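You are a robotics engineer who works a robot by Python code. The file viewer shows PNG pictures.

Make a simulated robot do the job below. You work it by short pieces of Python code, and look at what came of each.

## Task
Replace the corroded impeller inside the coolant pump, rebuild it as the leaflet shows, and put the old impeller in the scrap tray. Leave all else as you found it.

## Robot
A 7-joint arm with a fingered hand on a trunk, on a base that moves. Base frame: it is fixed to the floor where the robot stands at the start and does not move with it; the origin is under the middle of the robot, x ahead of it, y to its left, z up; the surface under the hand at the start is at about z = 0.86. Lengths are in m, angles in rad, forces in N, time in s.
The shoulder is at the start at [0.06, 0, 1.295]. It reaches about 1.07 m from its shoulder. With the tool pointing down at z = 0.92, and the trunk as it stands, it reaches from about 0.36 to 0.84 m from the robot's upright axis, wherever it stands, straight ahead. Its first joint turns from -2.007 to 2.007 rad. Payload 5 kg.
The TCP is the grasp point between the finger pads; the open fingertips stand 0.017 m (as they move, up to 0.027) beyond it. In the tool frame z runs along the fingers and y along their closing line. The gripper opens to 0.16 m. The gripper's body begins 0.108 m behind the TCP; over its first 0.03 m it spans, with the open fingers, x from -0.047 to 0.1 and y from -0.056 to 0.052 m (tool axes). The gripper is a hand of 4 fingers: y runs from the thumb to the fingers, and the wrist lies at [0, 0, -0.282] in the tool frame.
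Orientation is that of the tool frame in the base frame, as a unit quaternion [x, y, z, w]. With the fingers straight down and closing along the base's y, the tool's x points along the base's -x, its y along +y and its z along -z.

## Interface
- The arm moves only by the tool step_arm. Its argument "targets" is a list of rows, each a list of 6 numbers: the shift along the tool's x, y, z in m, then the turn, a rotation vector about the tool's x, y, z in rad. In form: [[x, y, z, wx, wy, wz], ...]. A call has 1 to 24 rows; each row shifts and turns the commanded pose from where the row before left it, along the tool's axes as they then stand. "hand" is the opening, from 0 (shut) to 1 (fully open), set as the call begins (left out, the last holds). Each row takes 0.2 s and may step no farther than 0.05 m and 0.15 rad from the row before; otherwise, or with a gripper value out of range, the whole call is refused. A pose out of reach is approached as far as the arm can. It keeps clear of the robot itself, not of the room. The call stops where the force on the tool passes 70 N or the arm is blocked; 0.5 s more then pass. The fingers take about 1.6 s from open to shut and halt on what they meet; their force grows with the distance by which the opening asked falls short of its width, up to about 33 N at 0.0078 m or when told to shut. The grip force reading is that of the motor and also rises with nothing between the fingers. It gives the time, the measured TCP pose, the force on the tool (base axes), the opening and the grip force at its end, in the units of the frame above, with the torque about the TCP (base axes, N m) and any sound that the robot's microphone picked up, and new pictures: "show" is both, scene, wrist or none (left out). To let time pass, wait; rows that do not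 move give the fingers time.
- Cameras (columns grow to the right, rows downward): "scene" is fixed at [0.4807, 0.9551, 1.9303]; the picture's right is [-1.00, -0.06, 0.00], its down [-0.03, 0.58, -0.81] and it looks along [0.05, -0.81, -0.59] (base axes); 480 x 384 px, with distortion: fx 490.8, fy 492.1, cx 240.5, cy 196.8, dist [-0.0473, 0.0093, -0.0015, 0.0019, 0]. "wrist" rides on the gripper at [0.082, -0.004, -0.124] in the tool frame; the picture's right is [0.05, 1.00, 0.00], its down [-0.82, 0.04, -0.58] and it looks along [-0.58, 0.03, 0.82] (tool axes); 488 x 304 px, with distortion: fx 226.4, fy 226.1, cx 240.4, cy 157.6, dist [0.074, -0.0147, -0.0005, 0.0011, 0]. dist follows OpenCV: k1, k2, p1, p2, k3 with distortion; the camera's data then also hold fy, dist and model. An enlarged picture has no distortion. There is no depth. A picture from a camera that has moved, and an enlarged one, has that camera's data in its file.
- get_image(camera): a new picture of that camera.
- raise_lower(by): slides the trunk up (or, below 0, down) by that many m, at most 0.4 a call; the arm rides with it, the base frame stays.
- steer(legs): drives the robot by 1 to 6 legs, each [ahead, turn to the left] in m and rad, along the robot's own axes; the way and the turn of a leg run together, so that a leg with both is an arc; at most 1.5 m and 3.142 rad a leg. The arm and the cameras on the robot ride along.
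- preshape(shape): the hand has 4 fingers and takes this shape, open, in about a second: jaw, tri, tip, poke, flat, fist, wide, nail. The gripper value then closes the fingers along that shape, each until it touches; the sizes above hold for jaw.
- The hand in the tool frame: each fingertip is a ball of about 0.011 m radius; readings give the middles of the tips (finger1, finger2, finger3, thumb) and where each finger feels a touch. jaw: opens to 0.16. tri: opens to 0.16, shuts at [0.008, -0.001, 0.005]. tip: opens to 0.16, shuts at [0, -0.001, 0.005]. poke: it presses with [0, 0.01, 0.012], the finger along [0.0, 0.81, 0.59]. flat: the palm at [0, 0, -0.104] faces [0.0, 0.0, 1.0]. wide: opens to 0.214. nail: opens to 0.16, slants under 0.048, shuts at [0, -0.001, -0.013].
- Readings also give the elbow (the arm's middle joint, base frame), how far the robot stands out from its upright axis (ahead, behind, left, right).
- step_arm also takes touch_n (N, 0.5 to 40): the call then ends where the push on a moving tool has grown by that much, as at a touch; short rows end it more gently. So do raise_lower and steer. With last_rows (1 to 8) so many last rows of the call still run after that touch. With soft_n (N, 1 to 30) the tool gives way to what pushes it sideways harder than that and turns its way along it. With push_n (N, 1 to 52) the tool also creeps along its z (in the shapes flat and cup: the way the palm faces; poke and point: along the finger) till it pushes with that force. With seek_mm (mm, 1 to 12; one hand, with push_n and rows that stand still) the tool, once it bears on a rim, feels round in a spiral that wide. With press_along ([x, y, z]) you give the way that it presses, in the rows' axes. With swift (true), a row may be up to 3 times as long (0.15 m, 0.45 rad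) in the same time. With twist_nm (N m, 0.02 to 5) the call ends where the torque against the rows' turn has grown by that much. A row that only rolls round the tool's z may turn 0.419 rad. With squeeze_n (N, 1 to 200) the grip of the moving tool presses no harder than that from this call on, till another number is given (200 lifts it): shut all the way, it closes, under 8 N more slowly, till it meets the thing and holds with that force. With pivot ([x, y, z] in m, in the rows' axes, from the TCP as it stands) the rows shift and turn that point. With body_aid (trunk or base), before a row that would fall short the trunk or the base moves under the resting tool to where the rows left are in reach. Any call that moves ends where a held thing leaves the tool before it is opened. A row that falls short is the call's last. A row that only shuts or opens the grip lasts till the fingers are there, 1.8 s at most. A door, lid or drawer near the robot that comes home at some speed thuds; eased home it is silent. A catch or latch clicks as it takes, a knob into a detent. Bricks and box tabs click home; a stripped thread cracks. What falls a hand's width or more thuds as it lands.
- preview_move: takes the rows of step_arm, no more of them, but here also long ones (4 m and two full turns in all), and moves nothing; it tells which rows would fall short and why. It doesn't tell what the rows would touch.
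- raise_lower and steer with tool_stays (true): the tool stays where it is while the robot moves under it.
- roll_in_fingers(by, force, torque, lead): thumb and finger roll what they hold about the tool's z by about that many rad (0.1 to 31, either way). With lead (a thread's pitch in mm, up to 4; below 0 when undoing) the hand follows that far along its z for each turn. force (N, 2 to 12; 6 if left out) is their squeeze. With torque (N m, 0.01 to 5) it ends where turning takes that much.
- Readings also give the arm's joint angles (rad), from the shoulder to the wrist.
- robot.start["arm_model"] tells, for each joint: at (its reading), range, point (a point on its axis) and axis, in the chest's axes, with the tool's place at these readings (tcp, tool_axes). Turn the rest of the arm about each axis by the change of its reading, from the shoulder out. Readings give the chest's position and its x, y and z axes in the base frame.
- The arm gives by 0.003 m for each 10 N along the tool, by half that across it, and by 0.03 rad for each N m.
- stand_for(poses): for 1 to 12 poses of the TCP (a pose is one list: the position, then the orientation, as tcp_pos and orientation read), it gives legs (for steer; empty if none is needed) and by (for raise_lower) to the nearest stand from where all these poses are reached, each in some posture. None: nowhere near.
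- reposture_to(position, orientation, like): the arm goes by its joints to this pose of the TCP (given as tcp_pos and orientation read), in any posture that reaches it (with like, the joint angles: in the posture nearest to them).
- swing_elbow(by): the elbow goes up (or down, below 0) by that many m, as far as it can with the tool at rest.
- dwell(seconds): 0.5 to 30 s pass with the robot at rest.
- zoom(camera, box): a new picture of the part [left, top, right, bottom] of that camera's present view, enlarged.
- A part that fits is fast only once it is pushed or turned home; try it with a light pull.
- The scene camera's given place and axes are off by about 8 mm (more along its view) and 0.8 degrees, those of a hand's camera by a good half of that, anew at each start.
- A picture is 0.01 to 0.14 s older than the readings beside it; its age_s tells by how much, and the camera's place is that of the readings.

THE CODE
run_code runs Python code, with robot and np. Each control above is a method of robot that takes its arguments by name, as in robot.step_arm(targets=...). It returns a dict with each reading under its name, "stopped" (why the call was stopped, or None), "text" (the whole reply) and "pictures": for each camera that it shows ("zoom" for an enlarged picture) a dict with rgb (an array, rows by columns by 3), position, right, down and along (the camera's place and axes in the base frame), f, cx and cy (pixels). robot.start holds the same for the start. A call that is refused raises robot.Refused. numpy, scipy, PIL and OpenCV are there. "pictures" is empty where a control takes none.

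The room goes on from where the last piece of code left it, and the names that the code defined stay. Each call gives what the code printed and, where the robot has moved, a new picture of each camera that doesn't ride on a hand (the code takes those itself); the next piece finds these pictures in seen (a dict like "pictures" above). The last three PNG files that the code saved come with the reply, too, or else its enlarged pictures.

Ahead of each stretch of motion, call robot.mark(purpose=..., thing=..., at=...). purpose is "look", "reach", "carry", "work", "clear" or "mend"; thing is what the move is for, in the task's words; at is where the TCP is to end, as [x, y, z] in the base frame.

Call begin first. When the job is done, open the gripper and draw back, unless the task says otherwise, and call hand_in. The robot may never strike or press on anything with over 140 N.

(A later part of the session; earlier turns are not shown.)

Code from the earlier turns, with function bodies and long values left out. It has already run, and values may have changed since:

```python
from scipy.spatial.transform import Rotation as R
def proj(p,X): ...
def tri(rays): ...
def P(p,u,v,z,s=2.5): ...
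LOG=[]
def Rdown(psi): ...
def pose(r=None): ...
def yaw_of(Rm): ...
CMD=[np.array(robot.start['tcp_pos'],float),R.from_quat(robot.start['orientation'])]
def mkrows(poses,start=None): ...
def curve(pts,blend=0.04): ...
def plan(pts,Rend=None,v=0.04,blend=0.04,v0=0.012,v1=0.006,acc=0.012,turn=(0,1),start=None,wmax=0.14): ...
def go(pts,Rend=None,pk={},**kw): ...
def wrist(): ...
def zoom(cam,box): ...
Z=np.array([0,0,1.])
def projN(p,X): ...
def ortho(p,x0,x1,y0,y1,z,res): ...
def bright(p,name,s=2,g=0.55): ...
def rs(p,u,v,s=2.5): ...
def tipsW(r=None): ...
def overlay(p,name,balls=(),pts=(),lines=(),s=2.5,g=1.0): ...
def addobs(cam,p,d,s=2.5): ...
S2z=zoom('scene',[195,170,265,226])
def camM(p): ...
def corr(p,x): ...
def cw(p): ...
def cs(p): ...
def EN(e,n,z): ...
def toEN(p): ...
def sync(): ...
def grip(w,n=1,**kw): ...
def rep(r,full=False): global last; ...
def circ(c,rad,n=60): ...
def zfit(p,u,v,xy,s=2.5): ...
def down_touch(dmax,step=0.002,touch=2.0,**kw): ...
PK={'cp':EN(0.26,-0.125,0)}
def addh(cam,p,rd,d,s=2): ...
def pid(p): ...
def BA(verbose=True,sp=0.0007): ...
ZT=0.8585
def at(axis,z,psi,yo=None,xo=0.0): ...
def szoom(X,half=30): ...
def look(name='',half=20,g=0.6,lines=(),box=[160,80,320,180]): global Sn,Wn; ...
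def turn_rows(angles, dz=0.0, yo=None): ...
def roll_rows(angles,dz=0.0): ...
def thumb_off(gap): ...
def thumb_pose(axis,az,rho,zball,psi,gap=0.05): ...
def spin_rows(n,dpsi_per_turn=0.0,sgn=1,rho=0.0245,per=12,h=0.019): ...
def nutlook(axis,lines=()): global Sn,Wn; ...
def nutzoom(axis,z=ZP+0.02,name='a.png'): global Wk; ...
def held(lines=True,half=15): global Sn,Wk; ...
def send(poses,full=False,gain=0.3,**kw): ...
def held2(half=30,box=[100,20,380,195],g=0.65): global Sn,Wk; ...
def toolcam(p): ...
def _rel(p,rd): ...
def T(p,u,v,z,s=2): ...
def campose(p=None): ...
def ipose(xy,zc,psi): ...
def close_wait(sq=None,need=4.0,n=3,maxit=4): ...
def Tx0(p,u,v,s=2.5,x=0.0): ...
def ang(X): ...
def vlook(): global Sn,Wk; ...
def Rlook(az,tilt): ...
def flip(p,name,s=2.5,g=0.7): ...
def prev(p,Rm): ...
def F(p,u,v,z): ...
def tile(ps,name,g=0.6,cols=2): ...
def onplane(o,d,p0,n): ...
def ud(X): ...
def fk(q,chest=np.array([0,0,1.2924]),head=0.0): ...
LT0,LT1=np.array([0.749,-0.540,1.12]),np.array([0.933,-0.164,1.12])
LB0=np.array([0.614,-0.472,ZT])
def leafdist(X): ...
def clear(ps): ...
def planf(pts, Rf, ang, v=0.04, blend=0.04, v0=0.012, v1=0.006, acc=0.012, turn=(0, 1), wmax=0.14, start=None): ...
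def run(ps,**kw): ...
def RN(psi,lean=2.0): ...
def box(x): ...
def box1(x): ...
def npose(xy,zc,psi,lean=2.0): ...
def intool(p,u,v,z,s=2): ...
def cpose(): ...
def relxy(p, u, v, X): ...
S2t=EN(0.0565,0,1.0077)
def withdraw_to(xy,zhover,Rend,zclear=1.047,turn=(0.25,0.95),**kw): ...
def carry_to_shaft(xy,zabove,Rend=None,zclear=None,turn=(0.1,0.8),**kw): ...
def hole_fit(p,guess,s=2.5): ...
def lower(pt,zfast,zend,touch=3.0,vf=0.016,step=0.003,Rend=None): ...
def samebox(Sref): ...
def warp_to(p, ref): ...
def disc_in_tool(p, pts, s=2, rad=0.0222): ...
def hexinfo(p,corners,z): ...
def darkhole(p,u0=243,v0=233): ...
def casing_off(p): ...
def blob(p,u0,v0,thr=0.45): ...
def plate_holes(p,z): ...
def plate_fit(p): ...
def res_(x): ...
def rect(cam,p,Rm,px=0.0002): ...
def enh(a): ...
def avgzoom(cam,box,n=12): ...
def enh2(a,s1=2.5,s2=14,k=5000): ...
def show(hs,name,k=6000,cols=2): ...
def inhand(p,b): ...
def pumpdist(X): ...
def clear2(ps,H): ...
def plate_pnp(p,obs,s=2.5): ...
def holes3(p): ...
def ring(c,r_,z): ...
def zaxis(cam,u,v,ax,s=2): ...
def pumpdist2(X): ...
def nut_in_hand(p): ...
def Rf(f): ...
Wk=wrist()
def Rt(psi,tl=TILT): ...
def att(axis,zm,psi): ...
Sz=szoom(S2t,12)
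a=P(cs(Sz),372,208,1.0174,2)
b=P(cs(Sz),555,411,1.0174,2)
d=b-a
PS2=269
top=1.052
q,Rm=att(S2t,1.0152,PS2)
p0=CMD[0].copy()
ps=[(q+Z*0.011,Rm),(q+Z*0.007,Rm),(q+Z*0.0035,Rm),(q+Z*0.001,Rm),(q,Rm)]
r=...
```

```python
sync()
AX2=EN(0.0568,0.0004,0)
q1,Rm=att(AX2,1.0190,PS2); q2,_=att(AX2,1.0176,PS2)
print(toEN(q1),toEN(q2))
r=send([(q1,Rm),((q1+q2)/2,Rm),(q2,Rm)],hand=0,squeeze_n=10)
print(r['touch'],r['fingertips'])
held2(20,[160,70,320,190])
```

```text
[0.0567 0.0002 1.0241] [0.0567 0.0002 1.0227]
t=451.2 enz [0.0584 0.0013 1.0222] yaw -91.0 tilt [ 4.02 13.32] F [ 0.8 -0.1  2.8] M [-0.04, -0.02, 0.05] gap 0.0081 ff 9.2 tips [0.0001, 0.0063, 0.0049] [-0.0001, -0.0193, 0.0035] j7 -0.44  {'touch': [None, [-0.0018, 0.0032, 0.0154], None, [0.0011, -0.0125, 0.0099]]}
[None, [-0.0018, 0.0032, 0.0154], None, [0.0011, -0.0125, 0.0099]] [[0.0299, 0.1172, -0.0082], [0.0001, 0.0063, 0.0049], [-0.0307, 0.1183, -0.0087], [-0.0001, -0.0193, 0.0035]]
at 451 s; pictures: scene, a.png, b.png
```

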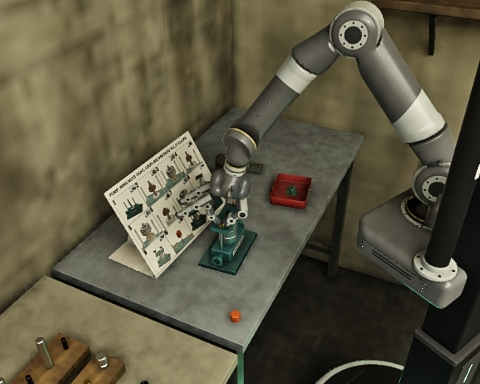

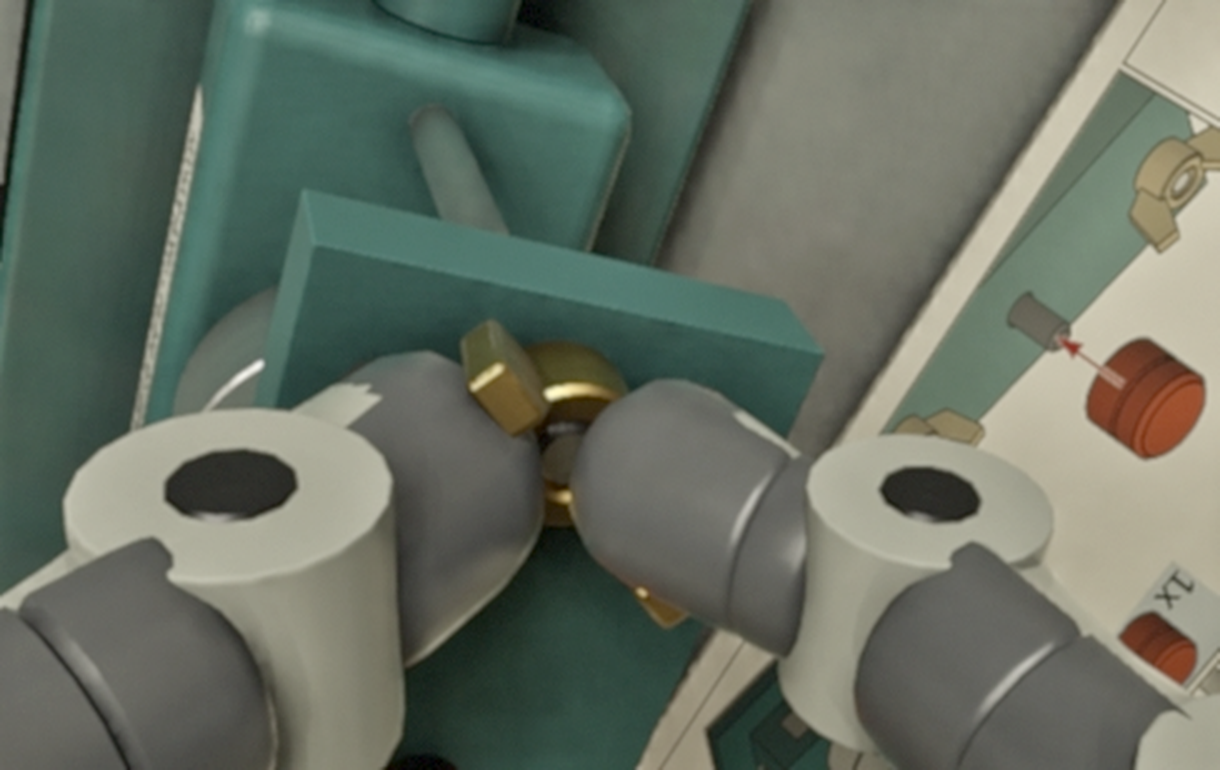

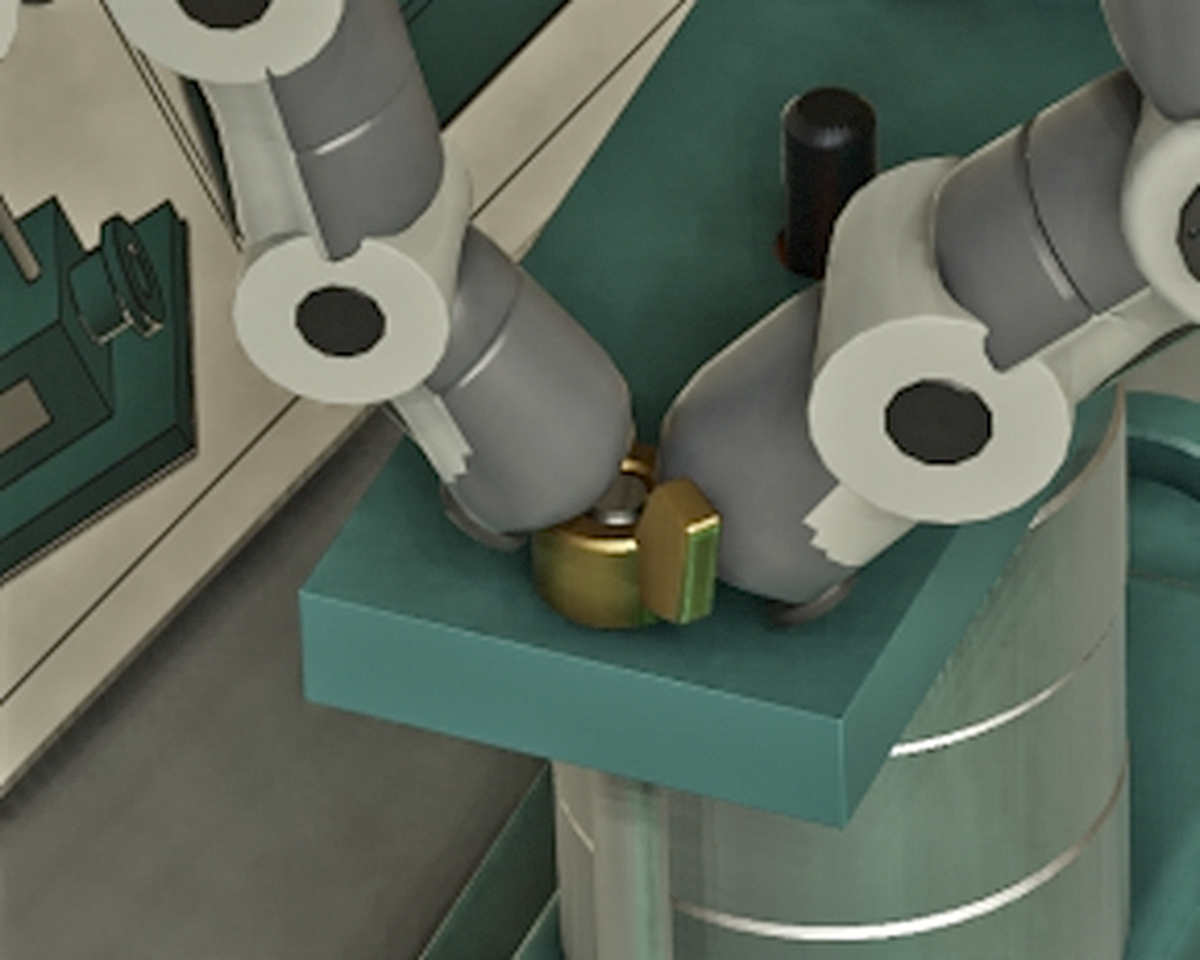

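```python
robot.mark(purpose='work',thing='wing nut',at=[float(x) for x in pose()[0]])
def turn_about(ax,n,step=0.07,**kw):
    p,Rm=pose(); 
    piv=Rm.inv().apply(np.array([ax[0],ax[1],1.014])-p); w=Rm.inv().apply([0,0,-step])
    print('pivot',piv.round(4))
    r=robot.step_arm(targets=[[0,0,0]+[float(x) for x in w]]*n,pivot=[float(x) for x in piv],**kw); rep(r); sync(); return r
r=turn_about(AX2,14,twist_nm=0.28,squeeze_n=13)
print(r['fingertips'])
held2(20,[160,70,320,190])
```

```text
pivot [-0.0013 -0.0033  0.0076]
t=454.4 enz [0.0578 0.0012 1.0227] yaw -125.4 tilt [-4.61 13.57] F [-1.3 -1.2  0.3] M [-0.09, -0.06, 0.1] gap 0.0052 ff 13.2 tips [0.0001, 0.0063, 0.0049] [-0.0004, -0.0185, 0.0026] j7 0.20 STOP:stopped in row 10: the torque grew by the amount asked; the commanded pose is now the measured one {'touch': [None, [-0.0027, 0.0047, 0.0136], None, [0.0048, -0.0118, 0.0063]], 'stopped in row 10': 'the torque grew by the amount asked; the commanded pose is now the measured one'}
   >> stopped in row 10: the torque grew by the amount asked; the commanded pose is now the measured one
[[0.0311, 0.0996, 0.004], [0.0001, 0.0063, 0.0049], [-0.0295, 0.0948, 0.0038], [-0.0004, -0.0185, 0.0026]]
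at 454 s; pictures: scene, a.png, b.png
```

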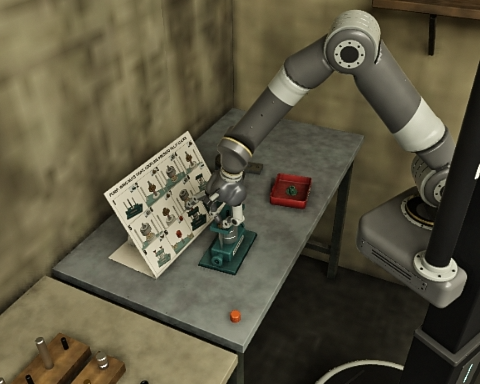

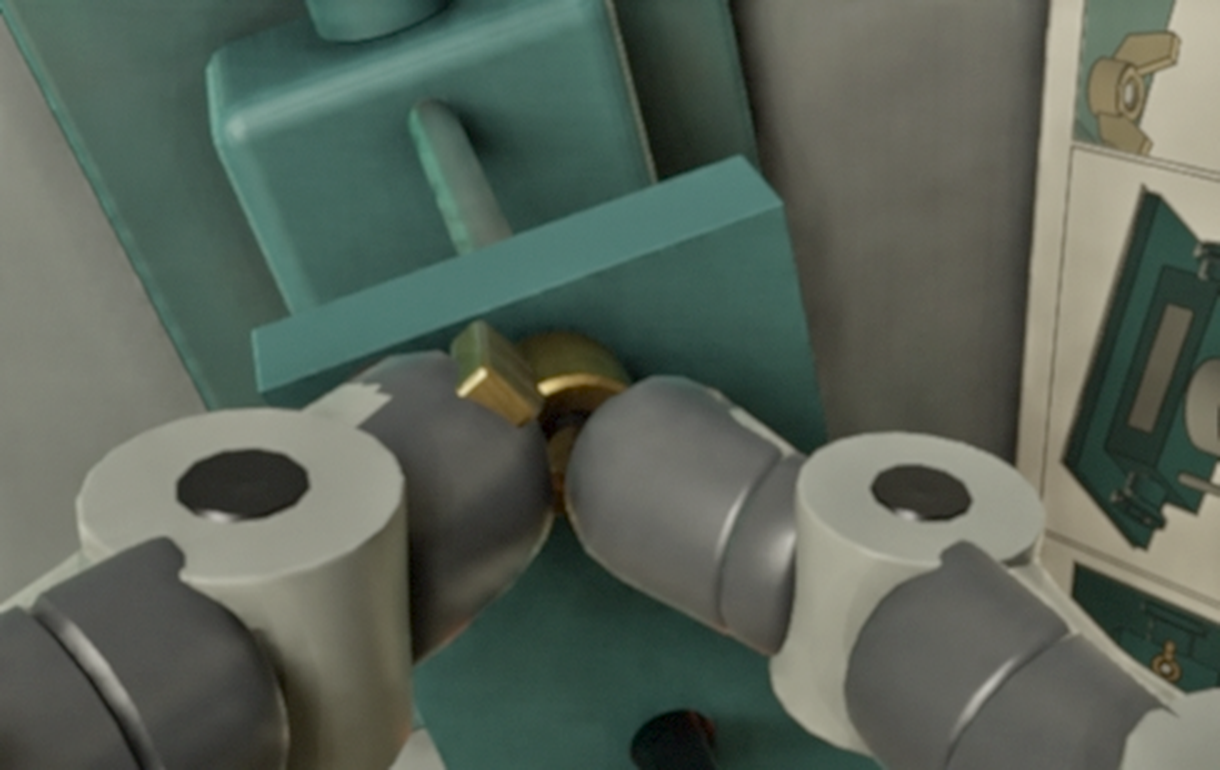

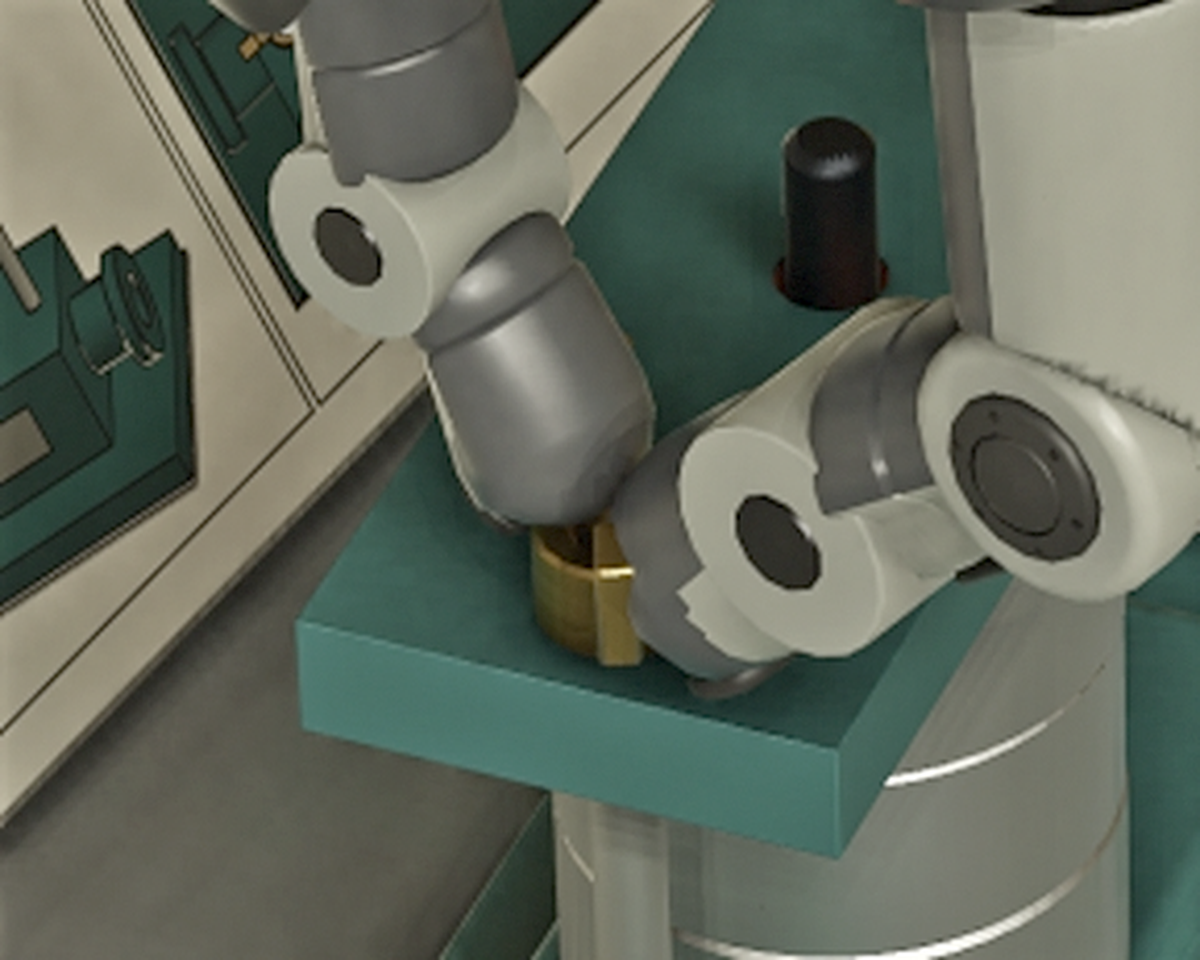

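```python
r=turn_about(AX2,12,step=0.06,twist_nm=0.36,squeeze_n=18)
print(r['fingertips'])
held2(20,[160,70,320,190])
```

```text
pivot [-0.0011 -0.0026  0.0083]
t=456.6 enz [0.0576 0.0008 1.0229] yaw -139.9 tilt [-7.83 12.37] F [-1.7 -1.4  0.9] M [-0.19, -0.12, 0.28] gap 0.0053 ff 18.2 tips [0.0001, 0.0063, 0.0049] [-0.0004, -0.0185, 0.0026] j7 0.44 STOP:stopped in row 5: the torque grew by the amount asked; the commanded pose is now the measured one {'touch': [None, [-0.0047, 0.0049, 0.015], None, [0.0061, -0.0122, 0.005]], 'stopped in row 5': 'the torque grew by the amount asked; the commanded pose is now the measured one'}
   >> stopped in row 5: the torque grew by the amount asked; the commanded pose is now the measured one
[[0.0308, 0.0954, 0.0045], [0.0001, 0.0063, 0.0049], [-0.0295, 0.0948, 0.0038], [-0.0004, -0.0185, 0.0026]]
at 457 s; pictures: scene, a.png, b.png
```

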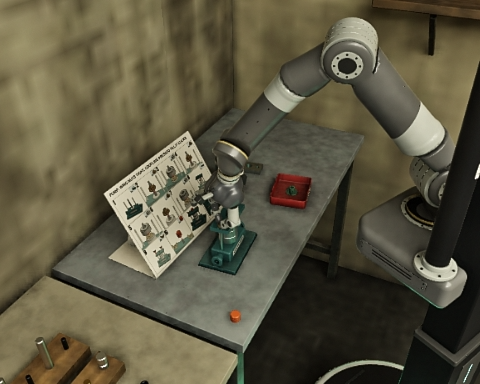

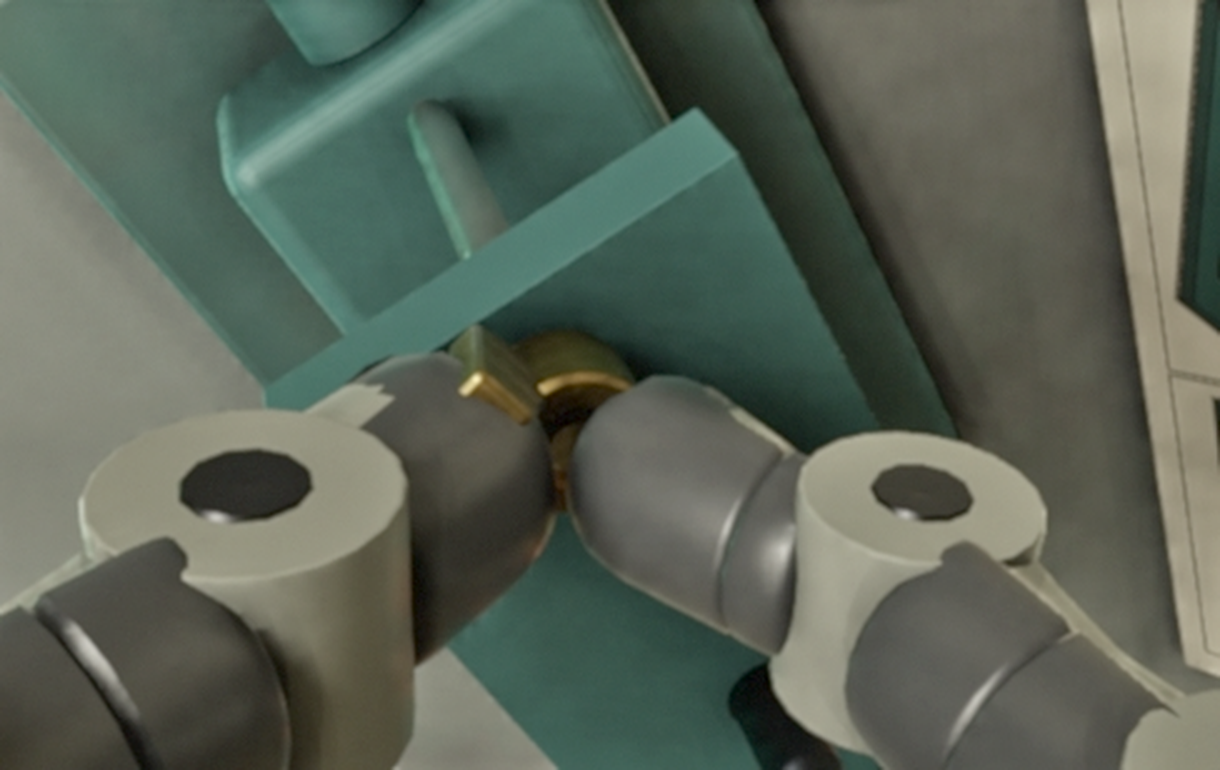

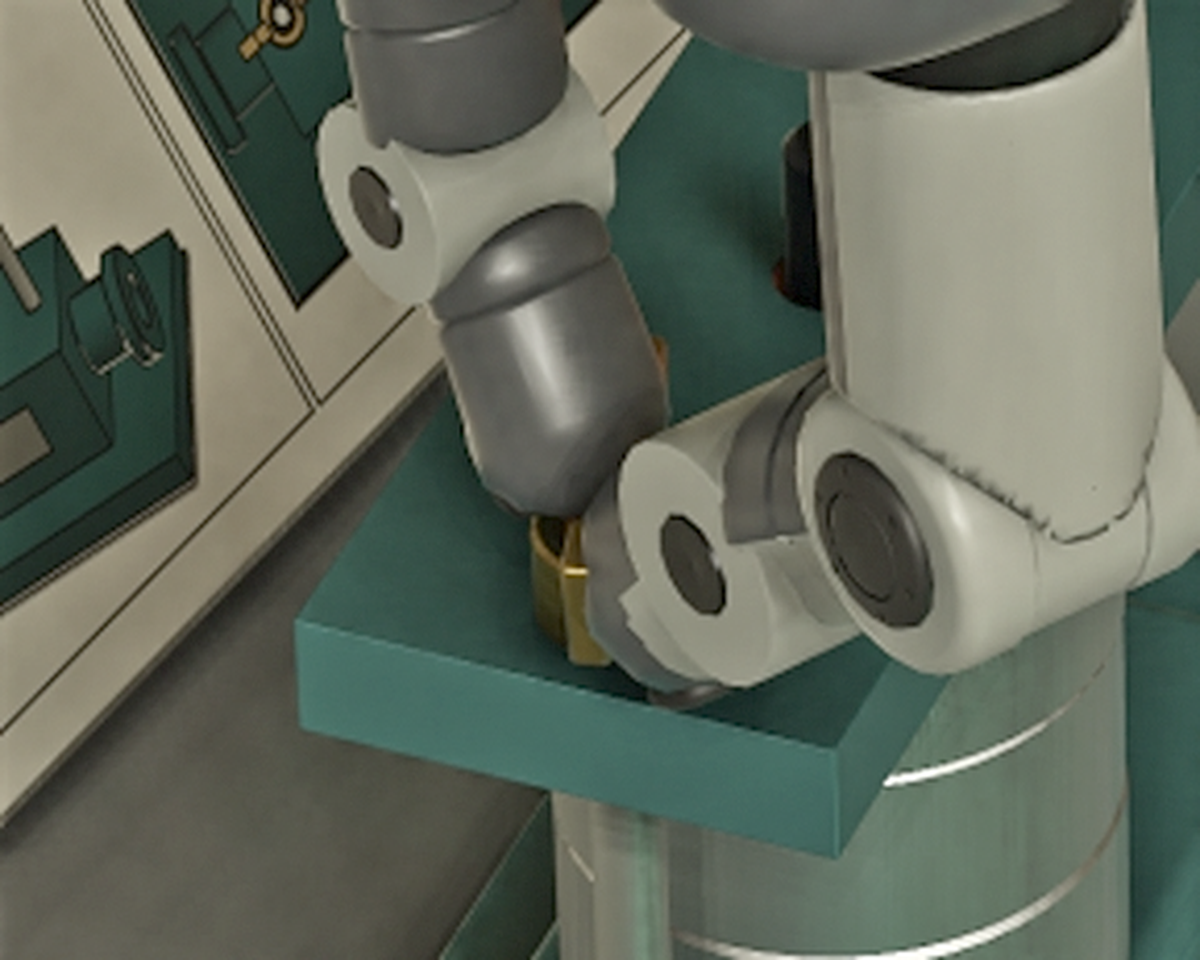

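```python
for r in LOG[-10:]:
    print(r['clock'],'yaw %.0f'%np.degrees(yaw_of(R.from_quat(r['orientation']))),r['ft_force'],r['moment'],r['finger_force'],r['stopped'])
print()
for r in LOG:
    if r.get('stopped') and 'torque' in str(r['stopped']) or abs(r['moment'][2])>0.15:
        print(r['clock'],toEN(r['tcp_pos']).round(3),'yaw %.0f'%np.degrees(yaw_of(R.from_quat(r['orientation']))),r['ft_force'],r['moment'],r['finger_force'],r['finger_gap'],str(r['stopped'])[:60])
print([ (r['clock'],ln) for r in LOG for ln in r['text'].split('\n') if 'sound' in ln.lower() or 'click' in ln or 'crack' in ln or 'thud' in ln])
```

```text
431.4 yaw -59 [0.9, 0.5, 0.7] [0.0, 0.02, -0.01] 4.8 None
431.9 yaw -59 [0.8, 0.0, 0.4] [0.01, -0.03, 0.0] 4.5 None
437.9 yaw -178 [-2.3, -0.1, 0.8] [-0.08, -0.01, 0.27] 10.0 None
440.9 yaw 154 [-3.4, 2.0, 0.0] [-0.08, 0.03, 0.42] 18.0 None
442.4 yaw 154 [0.8, -0.5, -0.6] [-0.05, 0.0, -0.01] 0.1 None
446.2 yaw -91 [-0.2, -0.1, 0.4] [0.01, -0.01, 0.01] 0.1 None
448.1 yaw -91 [-0.8, -0.6, 3.2] [0.01, 0.06, 0.01] 0.1 stopped in row 5: the force on the tool changed by as much as was asked; the commanded pose now lies on the row's line, as far along as the tool got
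451.2 yaw -91 [0.1, 0.8, 2.8] [-0.04, -0.02, 0.05] 9.2 None
454.4 yaw -125 [-1.5, -0.9, 0.3] [-0.09, -0.06, 0.1] 13.2 stopped in row 10: the torque grew by the amount asked; the commanded pose is now the measured one
456.6 yaw -140 [-1.9, -1.2, 0.9] [-0.19, -0.12, 0.28] 18.2 stopped in row 5: the torque grew by the amount asked; the commanded pose is now the measured one

437.9 [-0.056 -0.001  1.02 ] yaw -178 [-2.3, -0.1, 0.8] [-0.08, -0.01, 0.27] 10.0 0.0088 None
440.9 [-0.056  0.     1.019] yaw 154 [-3.4, 2.0, 0.0] [-0.08, 0.03, 0.42] 18.0 0.0093 None
454.4 [0.058 0.001 1.023] yaw -125 [-1.5, -0.9, 0.3] [-0.09, -0.06, 0.1] 13.2 0.0052 stopped in row 10: the torque grew by the amount asked; the 
456.6 [0.058 0.001 1.023] yaw -140 [-1.9, -1.2, 0.9] [-0.19, -0.12, 0.28] 18.2 0.0053 stopped in row 5: the torque grew by the amount asked; the c
[]
at 457 s; pictures: none, as the robot has not moved
```

```python
r=turn_about(AX2,5,step=0.028,twist_nm=0.3,squeeze_n=18)
print(r['fingertips'])
held2(20,[160,70,320,190])
```

```text
pivot [-0.0009 -0.0022  0.0086]
t=458.6 enz [0.0579 0.0007 1.0229] yaw -147.2 tilt [-9.2  11.55] F [-0.4 -2.   0.5] M [-0.13, -0.15, 0.5] gap 0.0056 ff 18.0 tips [-0.0002, 0.0055, 0.0063] [-0.0004, -0.0185, 0.0026] j7 0.56  {'touch': [None, [-0.0049, 0.0053, 0.015], None, [0.0055, -0.0118, 0.0052]]}
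[[0.0308, 0.0954, 0.0045], [-0.0002, 0.0055, 0.0063], [-0.0295, 0.0948, 0.0038], [-0.0004, -0.0185, 0.0026]]
at 459 s; pictures: scene, a.png, b.png
```

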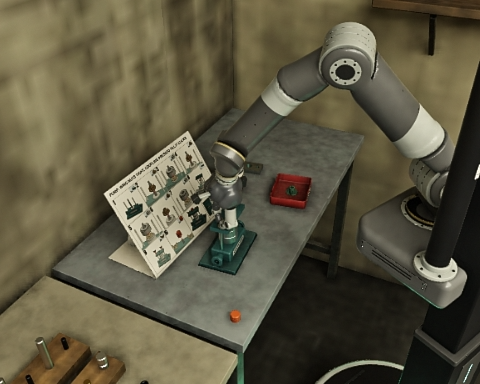

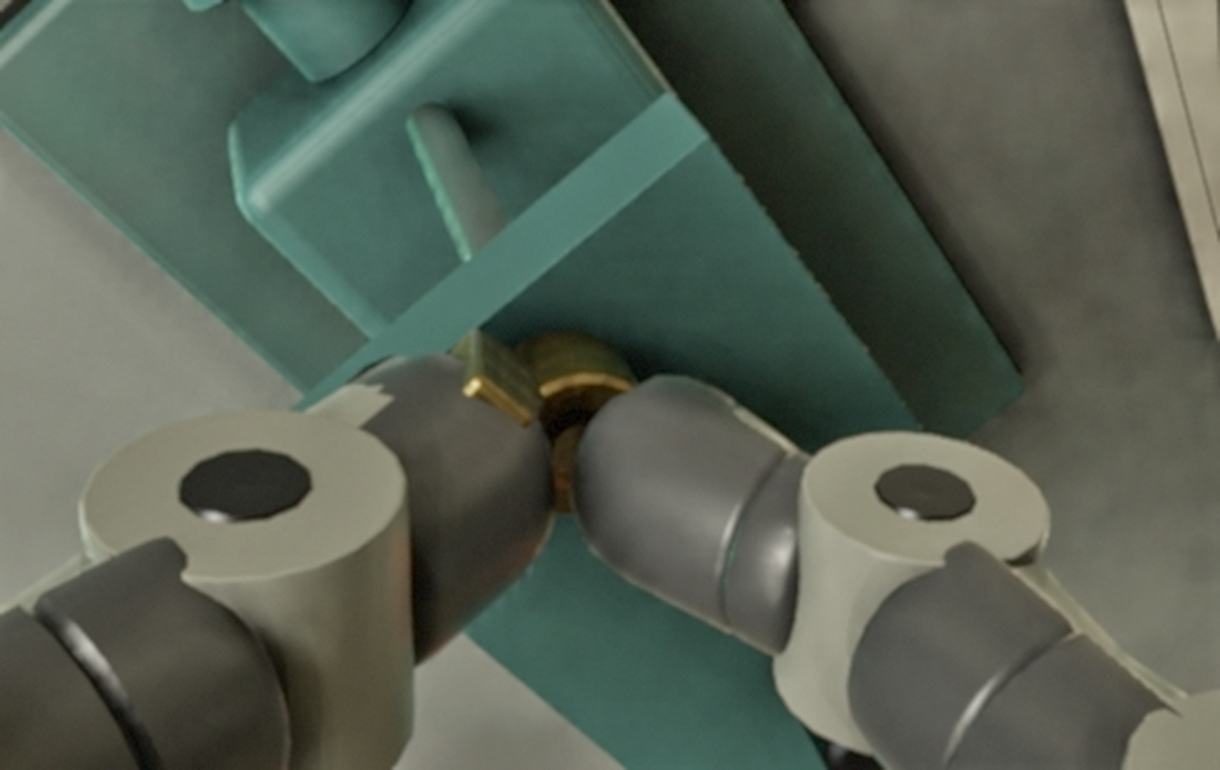

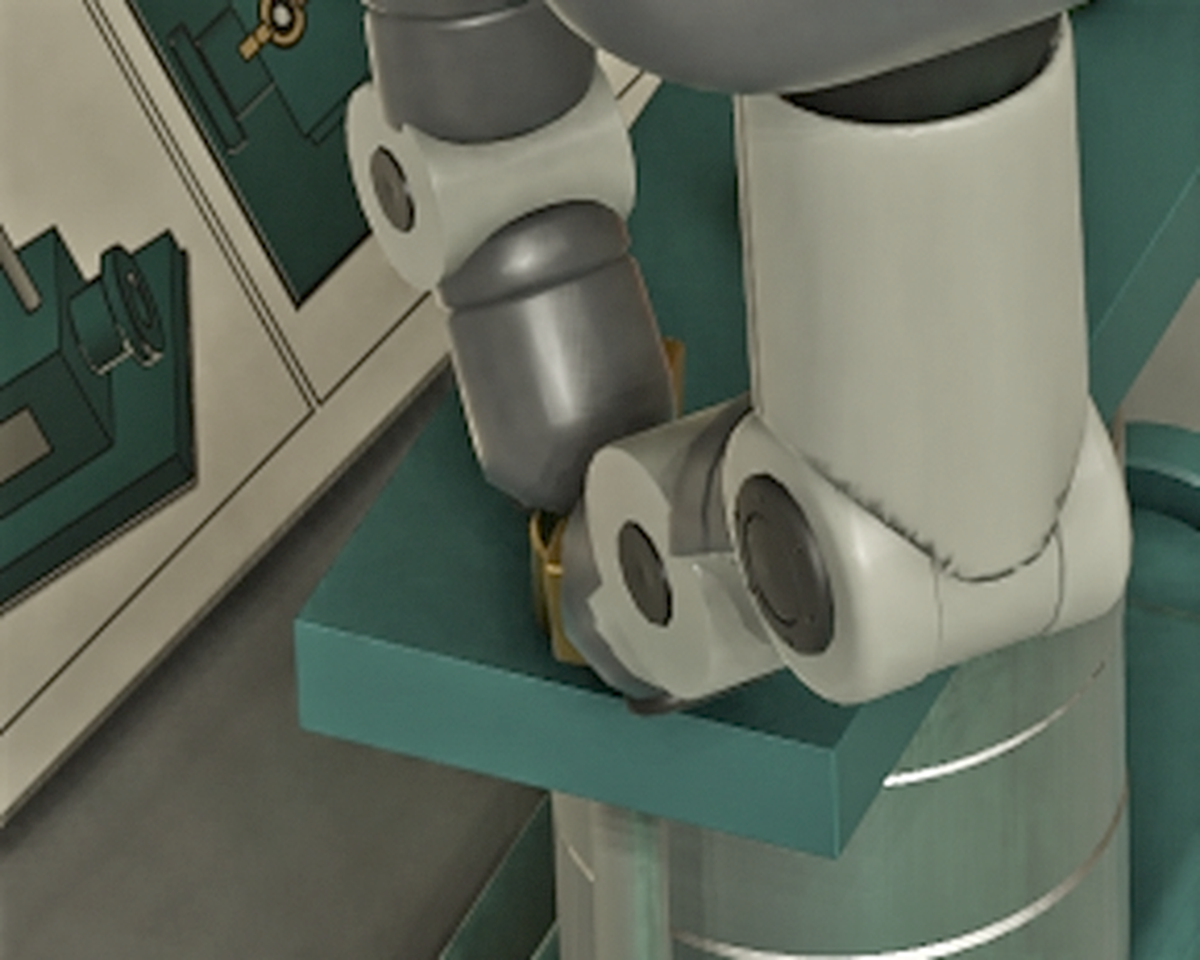

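```python
for r in LOG[:22]:
    print(r['clock'],toEN(r['tcp_pos']).round(4),'yaw %.0f'%np.degrees(yaw_of(R.from_quat(r['orientation']))),r['shape'],r['ft_force'],r['finger_force'],r['finger_gap'],r['fingertips'][1],r['fingertips'][3],str(r['stopped'])[:50], [k for k in r if k not in LOG[0]])
Sc=szoom(PK['cp'],14); bright(Sc,'a.png',2,0.7)
bright(S2z,'b.png',2,0.7)
```

```text
0.9 [-0.4046 -0.1885  1.1483] yaw -0 tip [-0.1, -0.9, -0.2] 0.0 0.1599 [-0.0002, 0.0905, 0.0069] [0.0001, -0.0928, 0.0046] None []
4.0 [-0.0291 -0.0038  1.1473] yaw 73 tip [0.2, -0.6, 0.2] 0.1 0.1194 [0.0, 0.0705, 0.0072] [-0.0002, -0.073, 0.0048] None ["joints allow a turn about the tool's z of"]
5.5 [-0.0003 -0.0023  1.0517] yaw 72 tip [0.0, -0.3, 0.6] 0.1 0.0501 [0.0005, 0.0326, 0.0065] [0.0002, -0.0399, 0.0033] None ["joints allow a turn about the tool's z of"]
6.6 [ 0.0015 -0.0028  1.0189] yaw 72 tip [0.8, -0.1, -0.9] 0.0 0.049 [0.0003, 0.0351, 0.0065] [0.0002, -0.0381, 0.0048] None ["joints allow a turn about the tool's z of"]
8.5 [ 0.0025 -0.0009  1.0181] yaw 72 tip [1.0, 1.6, -0.7] 29.5 0.0221 [-0.0005, 0.0199, 0.0058] [0.0003, -0.0238, 0.0031] None ['mean force', 'touch', "joints allow a turn about the tool's z of"]
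11.1 [ 0.0014 -0.0015  1.0544] yaw 72 tip [0.1, -0.5, -0.3] 15.4 0.0217 [-0.0005, 0.0199, 0.0058] [-0.0003, -0.0254, 0.0046] None ['touch', "joints allow a turn about the tool's z of", 'heard']
14.0 [ 0.2604 -0.1253  0.8827] yaw 73 tip [0.6, -0.1, -0.5] 14.8 0.0222 [-0.0005, 0.0199, 0.0058] [0.0009, -0.0232, 0.0032] None ['touch', "joints allow a turn about the tool's z of"]
15.2 [ 0.263  -0.1245  0.8786] yaw 73 tip [0.7, 0.0, 0.4] 16.1 0.022 [-0.0005, 0.0199, 0.0058] [0.0006, -0.0241, 0.0042] stopped in row 4: the force on the tool changed by ['touch', "joints allow a turn about the tool's z of", 'stopped in row 4']
16.2 [ 0.263  -0.1243  0.8785] yaw 73 tip [0.5, 0.1, 0.7] 19.6 0.0221 [-0.0005, 0.0199, 0.0058] [0.0006, -0.0241, 0.0042] stopped in row 2: the force on the tool changed by ['touch', "joints allow a turn about the tool's z of", 'stopped in row 2']
17.7 [ 0.2631 -0.1244  0.8783] yaw 73 tip [-0.2, 0.6, -0.2] 0.0 0.0352 [0.0003, 0.0166, 0.002] [0.0005, -0.0279, 0.0021] None ['mean force', 'touch', "joints allow a turn about the tool's z of"]
21.4 [-0.0581 -0.0026  1.0204] yaw 107 tip [-0.3, 0.1, -0.5] 0.0 0.0412 [0.0003, 0.0317, 0.0073] [0.0001, -0.0344, 0.0037] None ["joints allow a turn about the tool's z of"]
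22.9 [-0.0565 -0.0006  1.0203] yaw 107 tip [-0.9, -1.1, 0.7] 4.7 0.0101 [0.0, 0.0136, 0.0063] [-0.0005, -0.0178, 0.0046] None ['mean force', 'touch', "joints allow a turn about the tool's z of"]
25.2 [-0.0568 -0.      1.0205] yaw 146 tip [0.3, -1.7, 3.2] 5.2 0.0101 [0.0, 0.0136, 0.0063] [-0.0005, -0.0178, 0.0046] None ['touch', "joints allow a turn about the tool's z of"]
27.4 [-0.0545  0.0011  1.021 ] yaw -73 tip [1.9, 1.6, 1.6] 5.0 0.0102 [0.0, 0.0136, 0.0063] [-0.0002, -0.0176, 0.0025] None ['touch', "joints allow a turn about the tool's z of"]
33.7 [-0.0506  0.0313  1.0224] yaw -136 tip [2.1, 0.2, 0.7] 0.2 0.051 [-0.0004, 0.0358, 0.0059] [-0.0002, -0.0377, 0.0041] None ['touch', "joints allow a turn about the tool's z of"]
39.2 [-0.068  -0.0146  1.0251] yaw 148 tip [1.4, 1.3, -0.2] 0.1 0.0535 [-0.0004, 0.0358, 0.0059] [0.0001, -0.0422, 0.0052] None ['touch', "joints allow a turn about the tool's z of"]
43.5 [-0.0637 -0.0254  1.0263] yaw 55 tip [-0.5, 0.0, 0.7] 0.1 0.0502 [-0.0004, 0.0358, 0.0059] [-0.0003, -0.0375, 0.0046] None ["joints allow a turn about the tool's z of"]
44.9 [-0.0557 -0.0003  1.0243] yaw 55 tip [0.0, 0.0, -0.5] 0.1 0.0502 [-0.0004, 0.0358, 0.0059] [-0.0003, -0.0375, 0.0046] None ["joints allow a turn about the tool's z of"]
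46.3 [-0.0529 -0.0008  1.0254] yaw 55 tip [0.5, 0.0, 0.5] 7.3 0.0338 [0.0006, 0.0275, 0.0056] [-0.0001, -0.0279, 0.0037] None ['mean force', 'touch', "joints allow a turn about the tool's z of"]
47.8 [-0.0528  0.0001  1.0417] yaw 55 tip [1.0, -0.1, -0.1] 7.4 0.0338 [0.0006, 0.0275, 0.0056] [-0.0001, -0.0279, 0.0037] None ['touch', "joints allow a turn about the tool's z of"]
50.8 [ 0.2011 -0.1298  0.8804] yaw 72 tip [0.7, 0.0, -0.3] 7.3 0.0336 [0.0006, 0.0275, 0.0056] [-0.0001, -0.0279, 0.0037] None ['touch', "joints allow a turn about the tool's z of"]
52.5 [ 0.2014 -0.1298  0.8801] yaw 72 tip [-0.1, -0.2, 0.2] 0.0 0.0471 [0.0002, 0.0337, 0.0056] [-0.0001, -0.0361, 0.0038] None ['mean force', "joints allow a turn about the tool's z of"]
at 459 s; pictures: a.png, b.png
```

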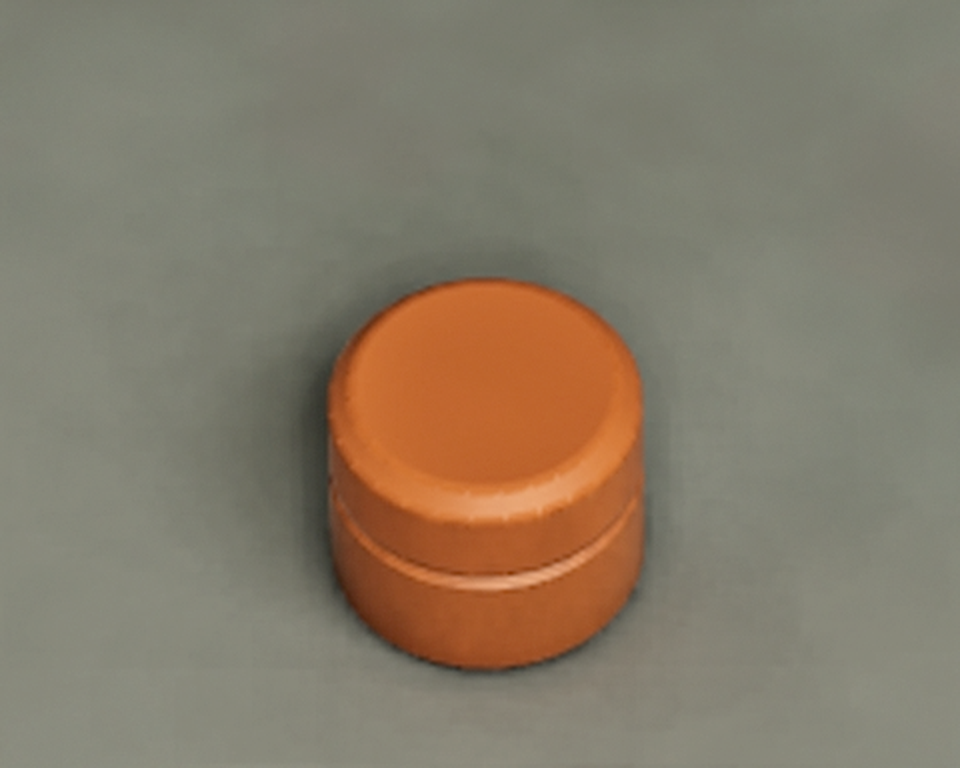

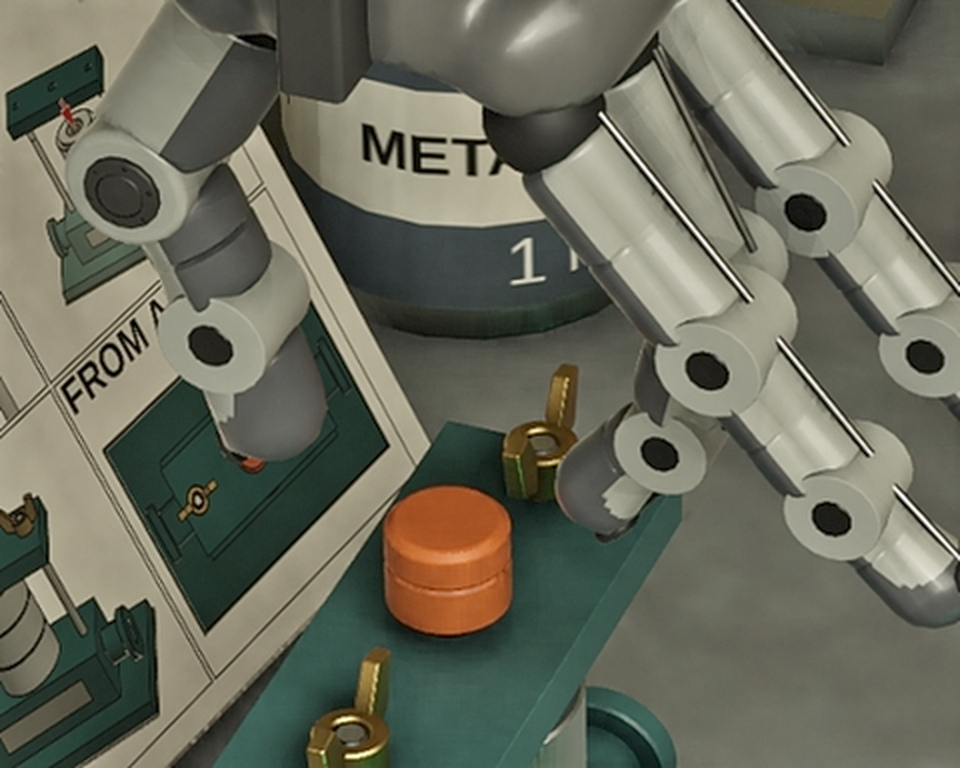

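```python
print([(r['clock'],r['heard']) for r in LOG if 'heard' in r])
c=cs(Sc)
for z in (0.877,0.880):
    a=P(c,329,402,z-0.002,2); b=P(c,643,402,z-0.002,2); t=P(c,486,381,z,2)
    print(z,'dia',np.linalg.norm(a-b),'top centre',toEN(t),t)
fb=P(c,487,669,ZT,2); print('front bottom',toEN(fb),fb)
cam=np.array(c['position']); u=(cam-fb); u[2]=0; u/=np.linalg.norm(u)
D=np.linalg.norm(P(c,333,560,ZT+0.002,2)-P(c,645,560,ZT+0.002,2)); ctr=fb-u*(D/2-0.0005); print('D',D,'centre',ctr,toEN(ctr),'top z',zaxis(c,486/2,381/2,ctr) if False else '')
c0=cs(S2z); print('start dia',np.linalg.norm(P(c0,384,535,1.023,2)-P(c0,512,535,1.023,2)), 'top centre', toEN(P(c0,447,523,1.0254,2)))
```

```text
[(11.1, 'pop')]
0.877 dia 0.027972191975968567 top centre [ 0.2562 -0.1218  0.877 ] [0.5511 0.0442 0.877 ]
0.88 dia 0.027891932233180955 top centre [ 0.2586 -0.1228  0.88  ] [0.5509 0.0468 0.88  ]
front bottom [ 0.272  -0.1278  0.8585] [0.5502 0.0611 0.8585]
D 0.027875012794470824 centre [0.5512 0.0477 0.8585] [ 0.2595 -0.1227  0.8585] top z 
start dia 0.028239308404524367 top centre [ 0.0011 -0.0004  1.0254]
at 459 s; pictures: none, as the robot has not moved
```

```python
sync(); p0,R0=CMD[0].copy(),CMD[1]
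CP=np.array([0.5511,0.0473,0.880])
robot.mark(purpose='clear',thing='wing nut',at=[float(x) for x in p0+Z*0.03])
grip(0.05,1,squeeze_n=200); sync(); p0=CMD[0].copy()
q,Rm=at(CP,0.8797,np.radians(252.4),yo=-0.002)
robot.mark(purpose='reach',thing='coupling',at=[float(x) for x in q])
r=go([p0+Z*0.04,EN(0.17,-0.07,1.04),q+Z*0.08,q+Z*0.03],Rm,pk=dict(v=0.045,v0=0.01,blend=0.03,turn=(0.1,0.8)))
held2(20,[160,60,320,190])
```

```text
t=460.1 enz [0.0568 0.001  1.0228] yaw -148.3 tilt [-9.09 10.77] F [ 1.2 -0.9  0. ] M [0.01, 0.0, 0.01] gap 0.0517 ff 0.1 tips [-0.0004, 0.0363, 0.006] [0.0004, -0.0386, 0.0046] j7 0.56  {}
t=463.3 enz [ 0.2579 -0.1232  0.9096] yaw -107.7 tilt [-0.25 -0.04] F [0.1 0.8 0.1] M [-0.02, 0.02, 0.0] gap 0.0505 ff 0.2 tips [-0.0004, 0.0363, 0.006] [-0.0003, -0.0385, 0.0038] j7 0.22  {}
at 463 s; pictures: scene, a.png, b.png
```

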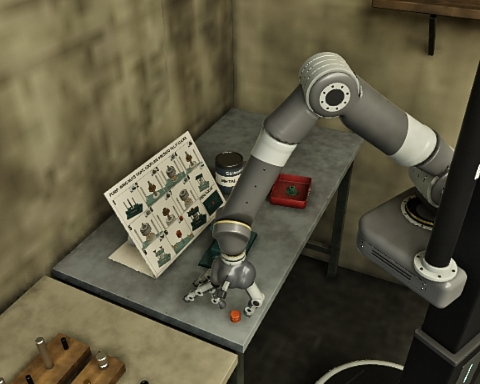

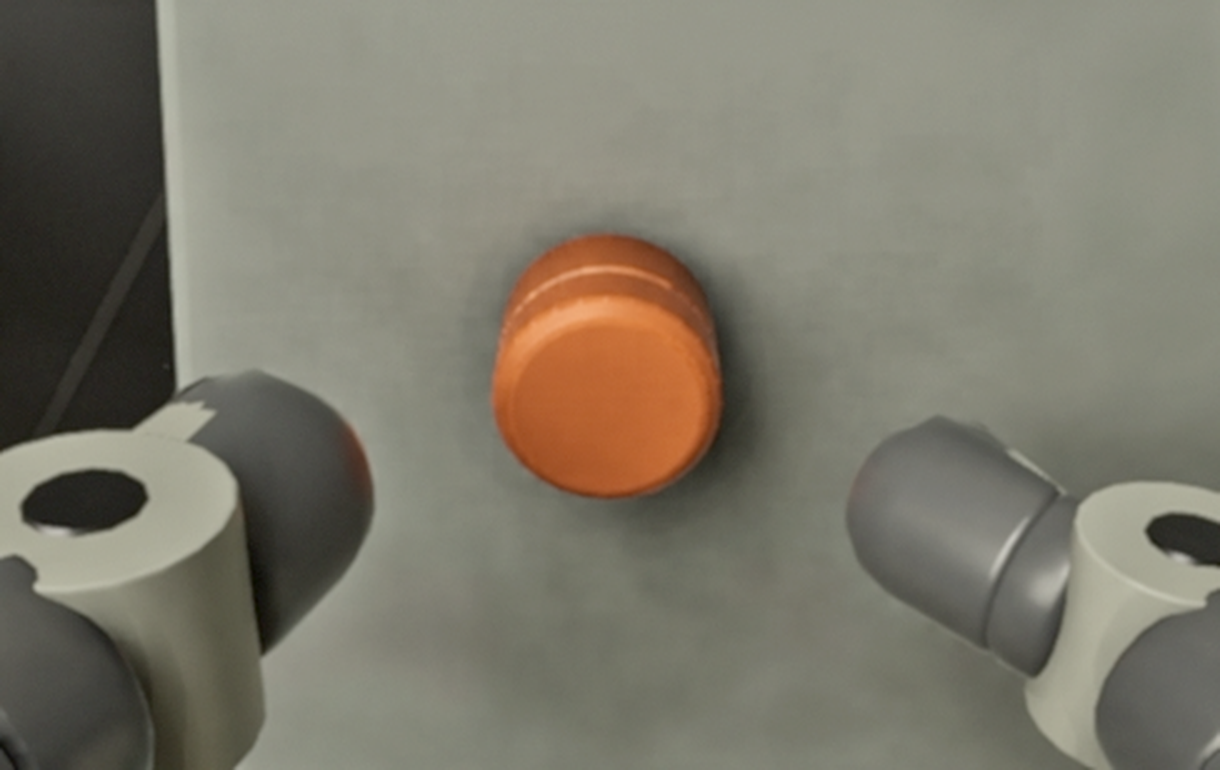

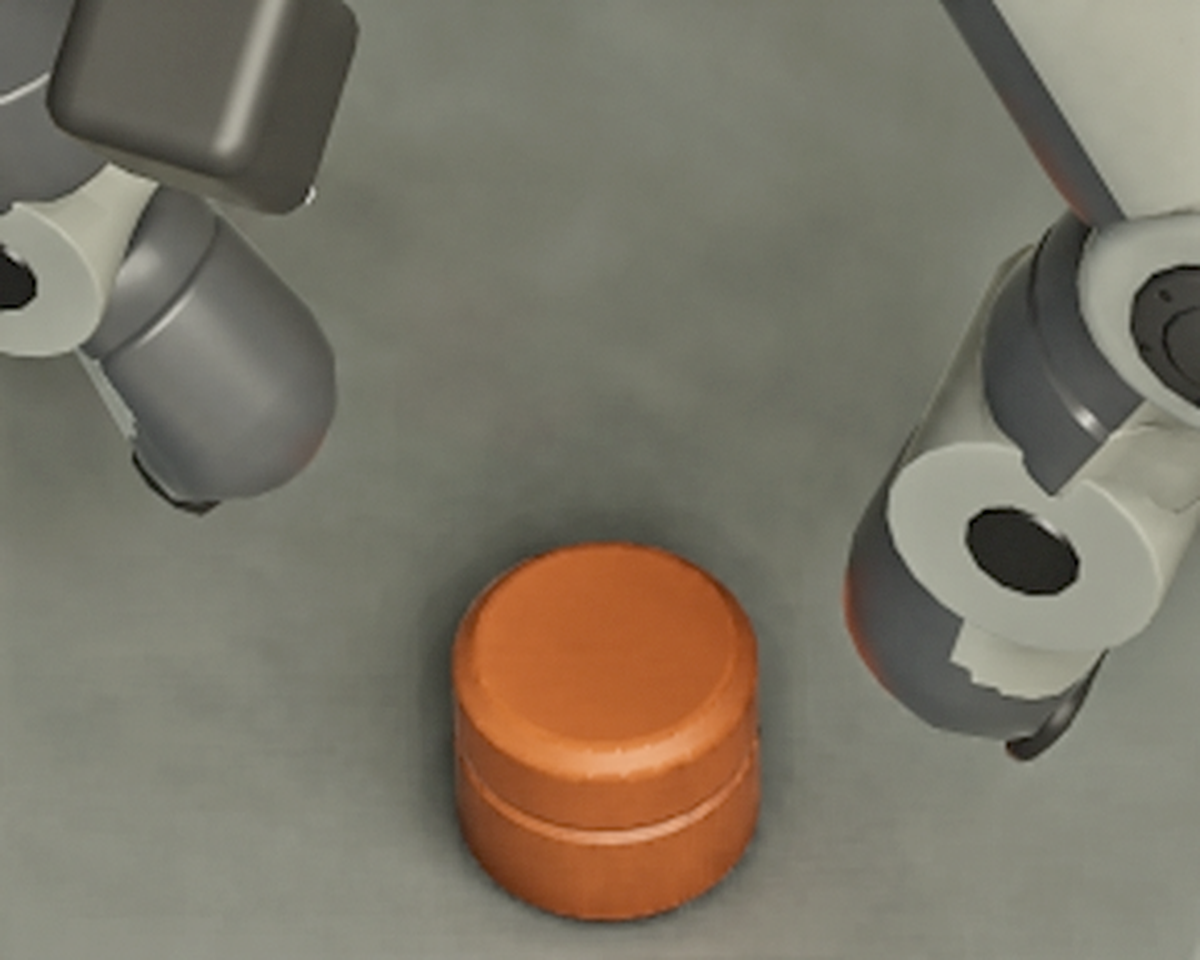

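```python
t=P(cw(Wk),608,406,0.880); print('wrist',t,toEN(t),'scene',CP)
CPc=(t+CP)/2
q,Rm=at(CPc,0.8792,np.radians(252.4),yo=-0.0015)
r=go([q],Rm,pk=dict(v=0.014,v0=0.01,v1=0.003,acc=0.004),hand=0.042/0.16)
r=close_wait(15,need=10,n=3)
print(r['touch'])
held2(20,[160,70,320,200])
```

```text
wrist [0.5533 0.0456 0.88  ] [ 0.2582 -0.12    0.88  ] scene [0.5511 0.0473 0.88  ]
t=464.6 enz [ 0.2592 -0.1195  0.8788] yaw -107.7 tilt [-0.25 -0.04] F [ 0.4 -1.1  0.1] M [-0.02, 0.02, -0.02] gap 0.041 ff 0.1 tips [-0.0004, 0.0314, 0.0061] [-0.0003, -0.0328, 0.0045] j7 0.23  {}
t=466.5 enz [ 0.2591 -0.1195  0.8788] yaw -107.7 tilt [-0.25 -0.04] F [ 0.2 -0.1  0.1] M [-0.02, 0.02, 0.02] gap 0.0238 ff 15.1 tips [-0.0004, 0.0211, 0.0054] [-0.0003, -0.0236, 0.0033] j7 0.23  {'touch': [None, [0.0009, 0.0136, 0.0059], None, [-0.0011, -0.0129, 0.0041]]}
[None, [0.0009, 0.0136, 0.0059], None, [-0.0011, -0.0129, 0.0041]]
at 466 s; pictures: scene, a.png, b.png
```

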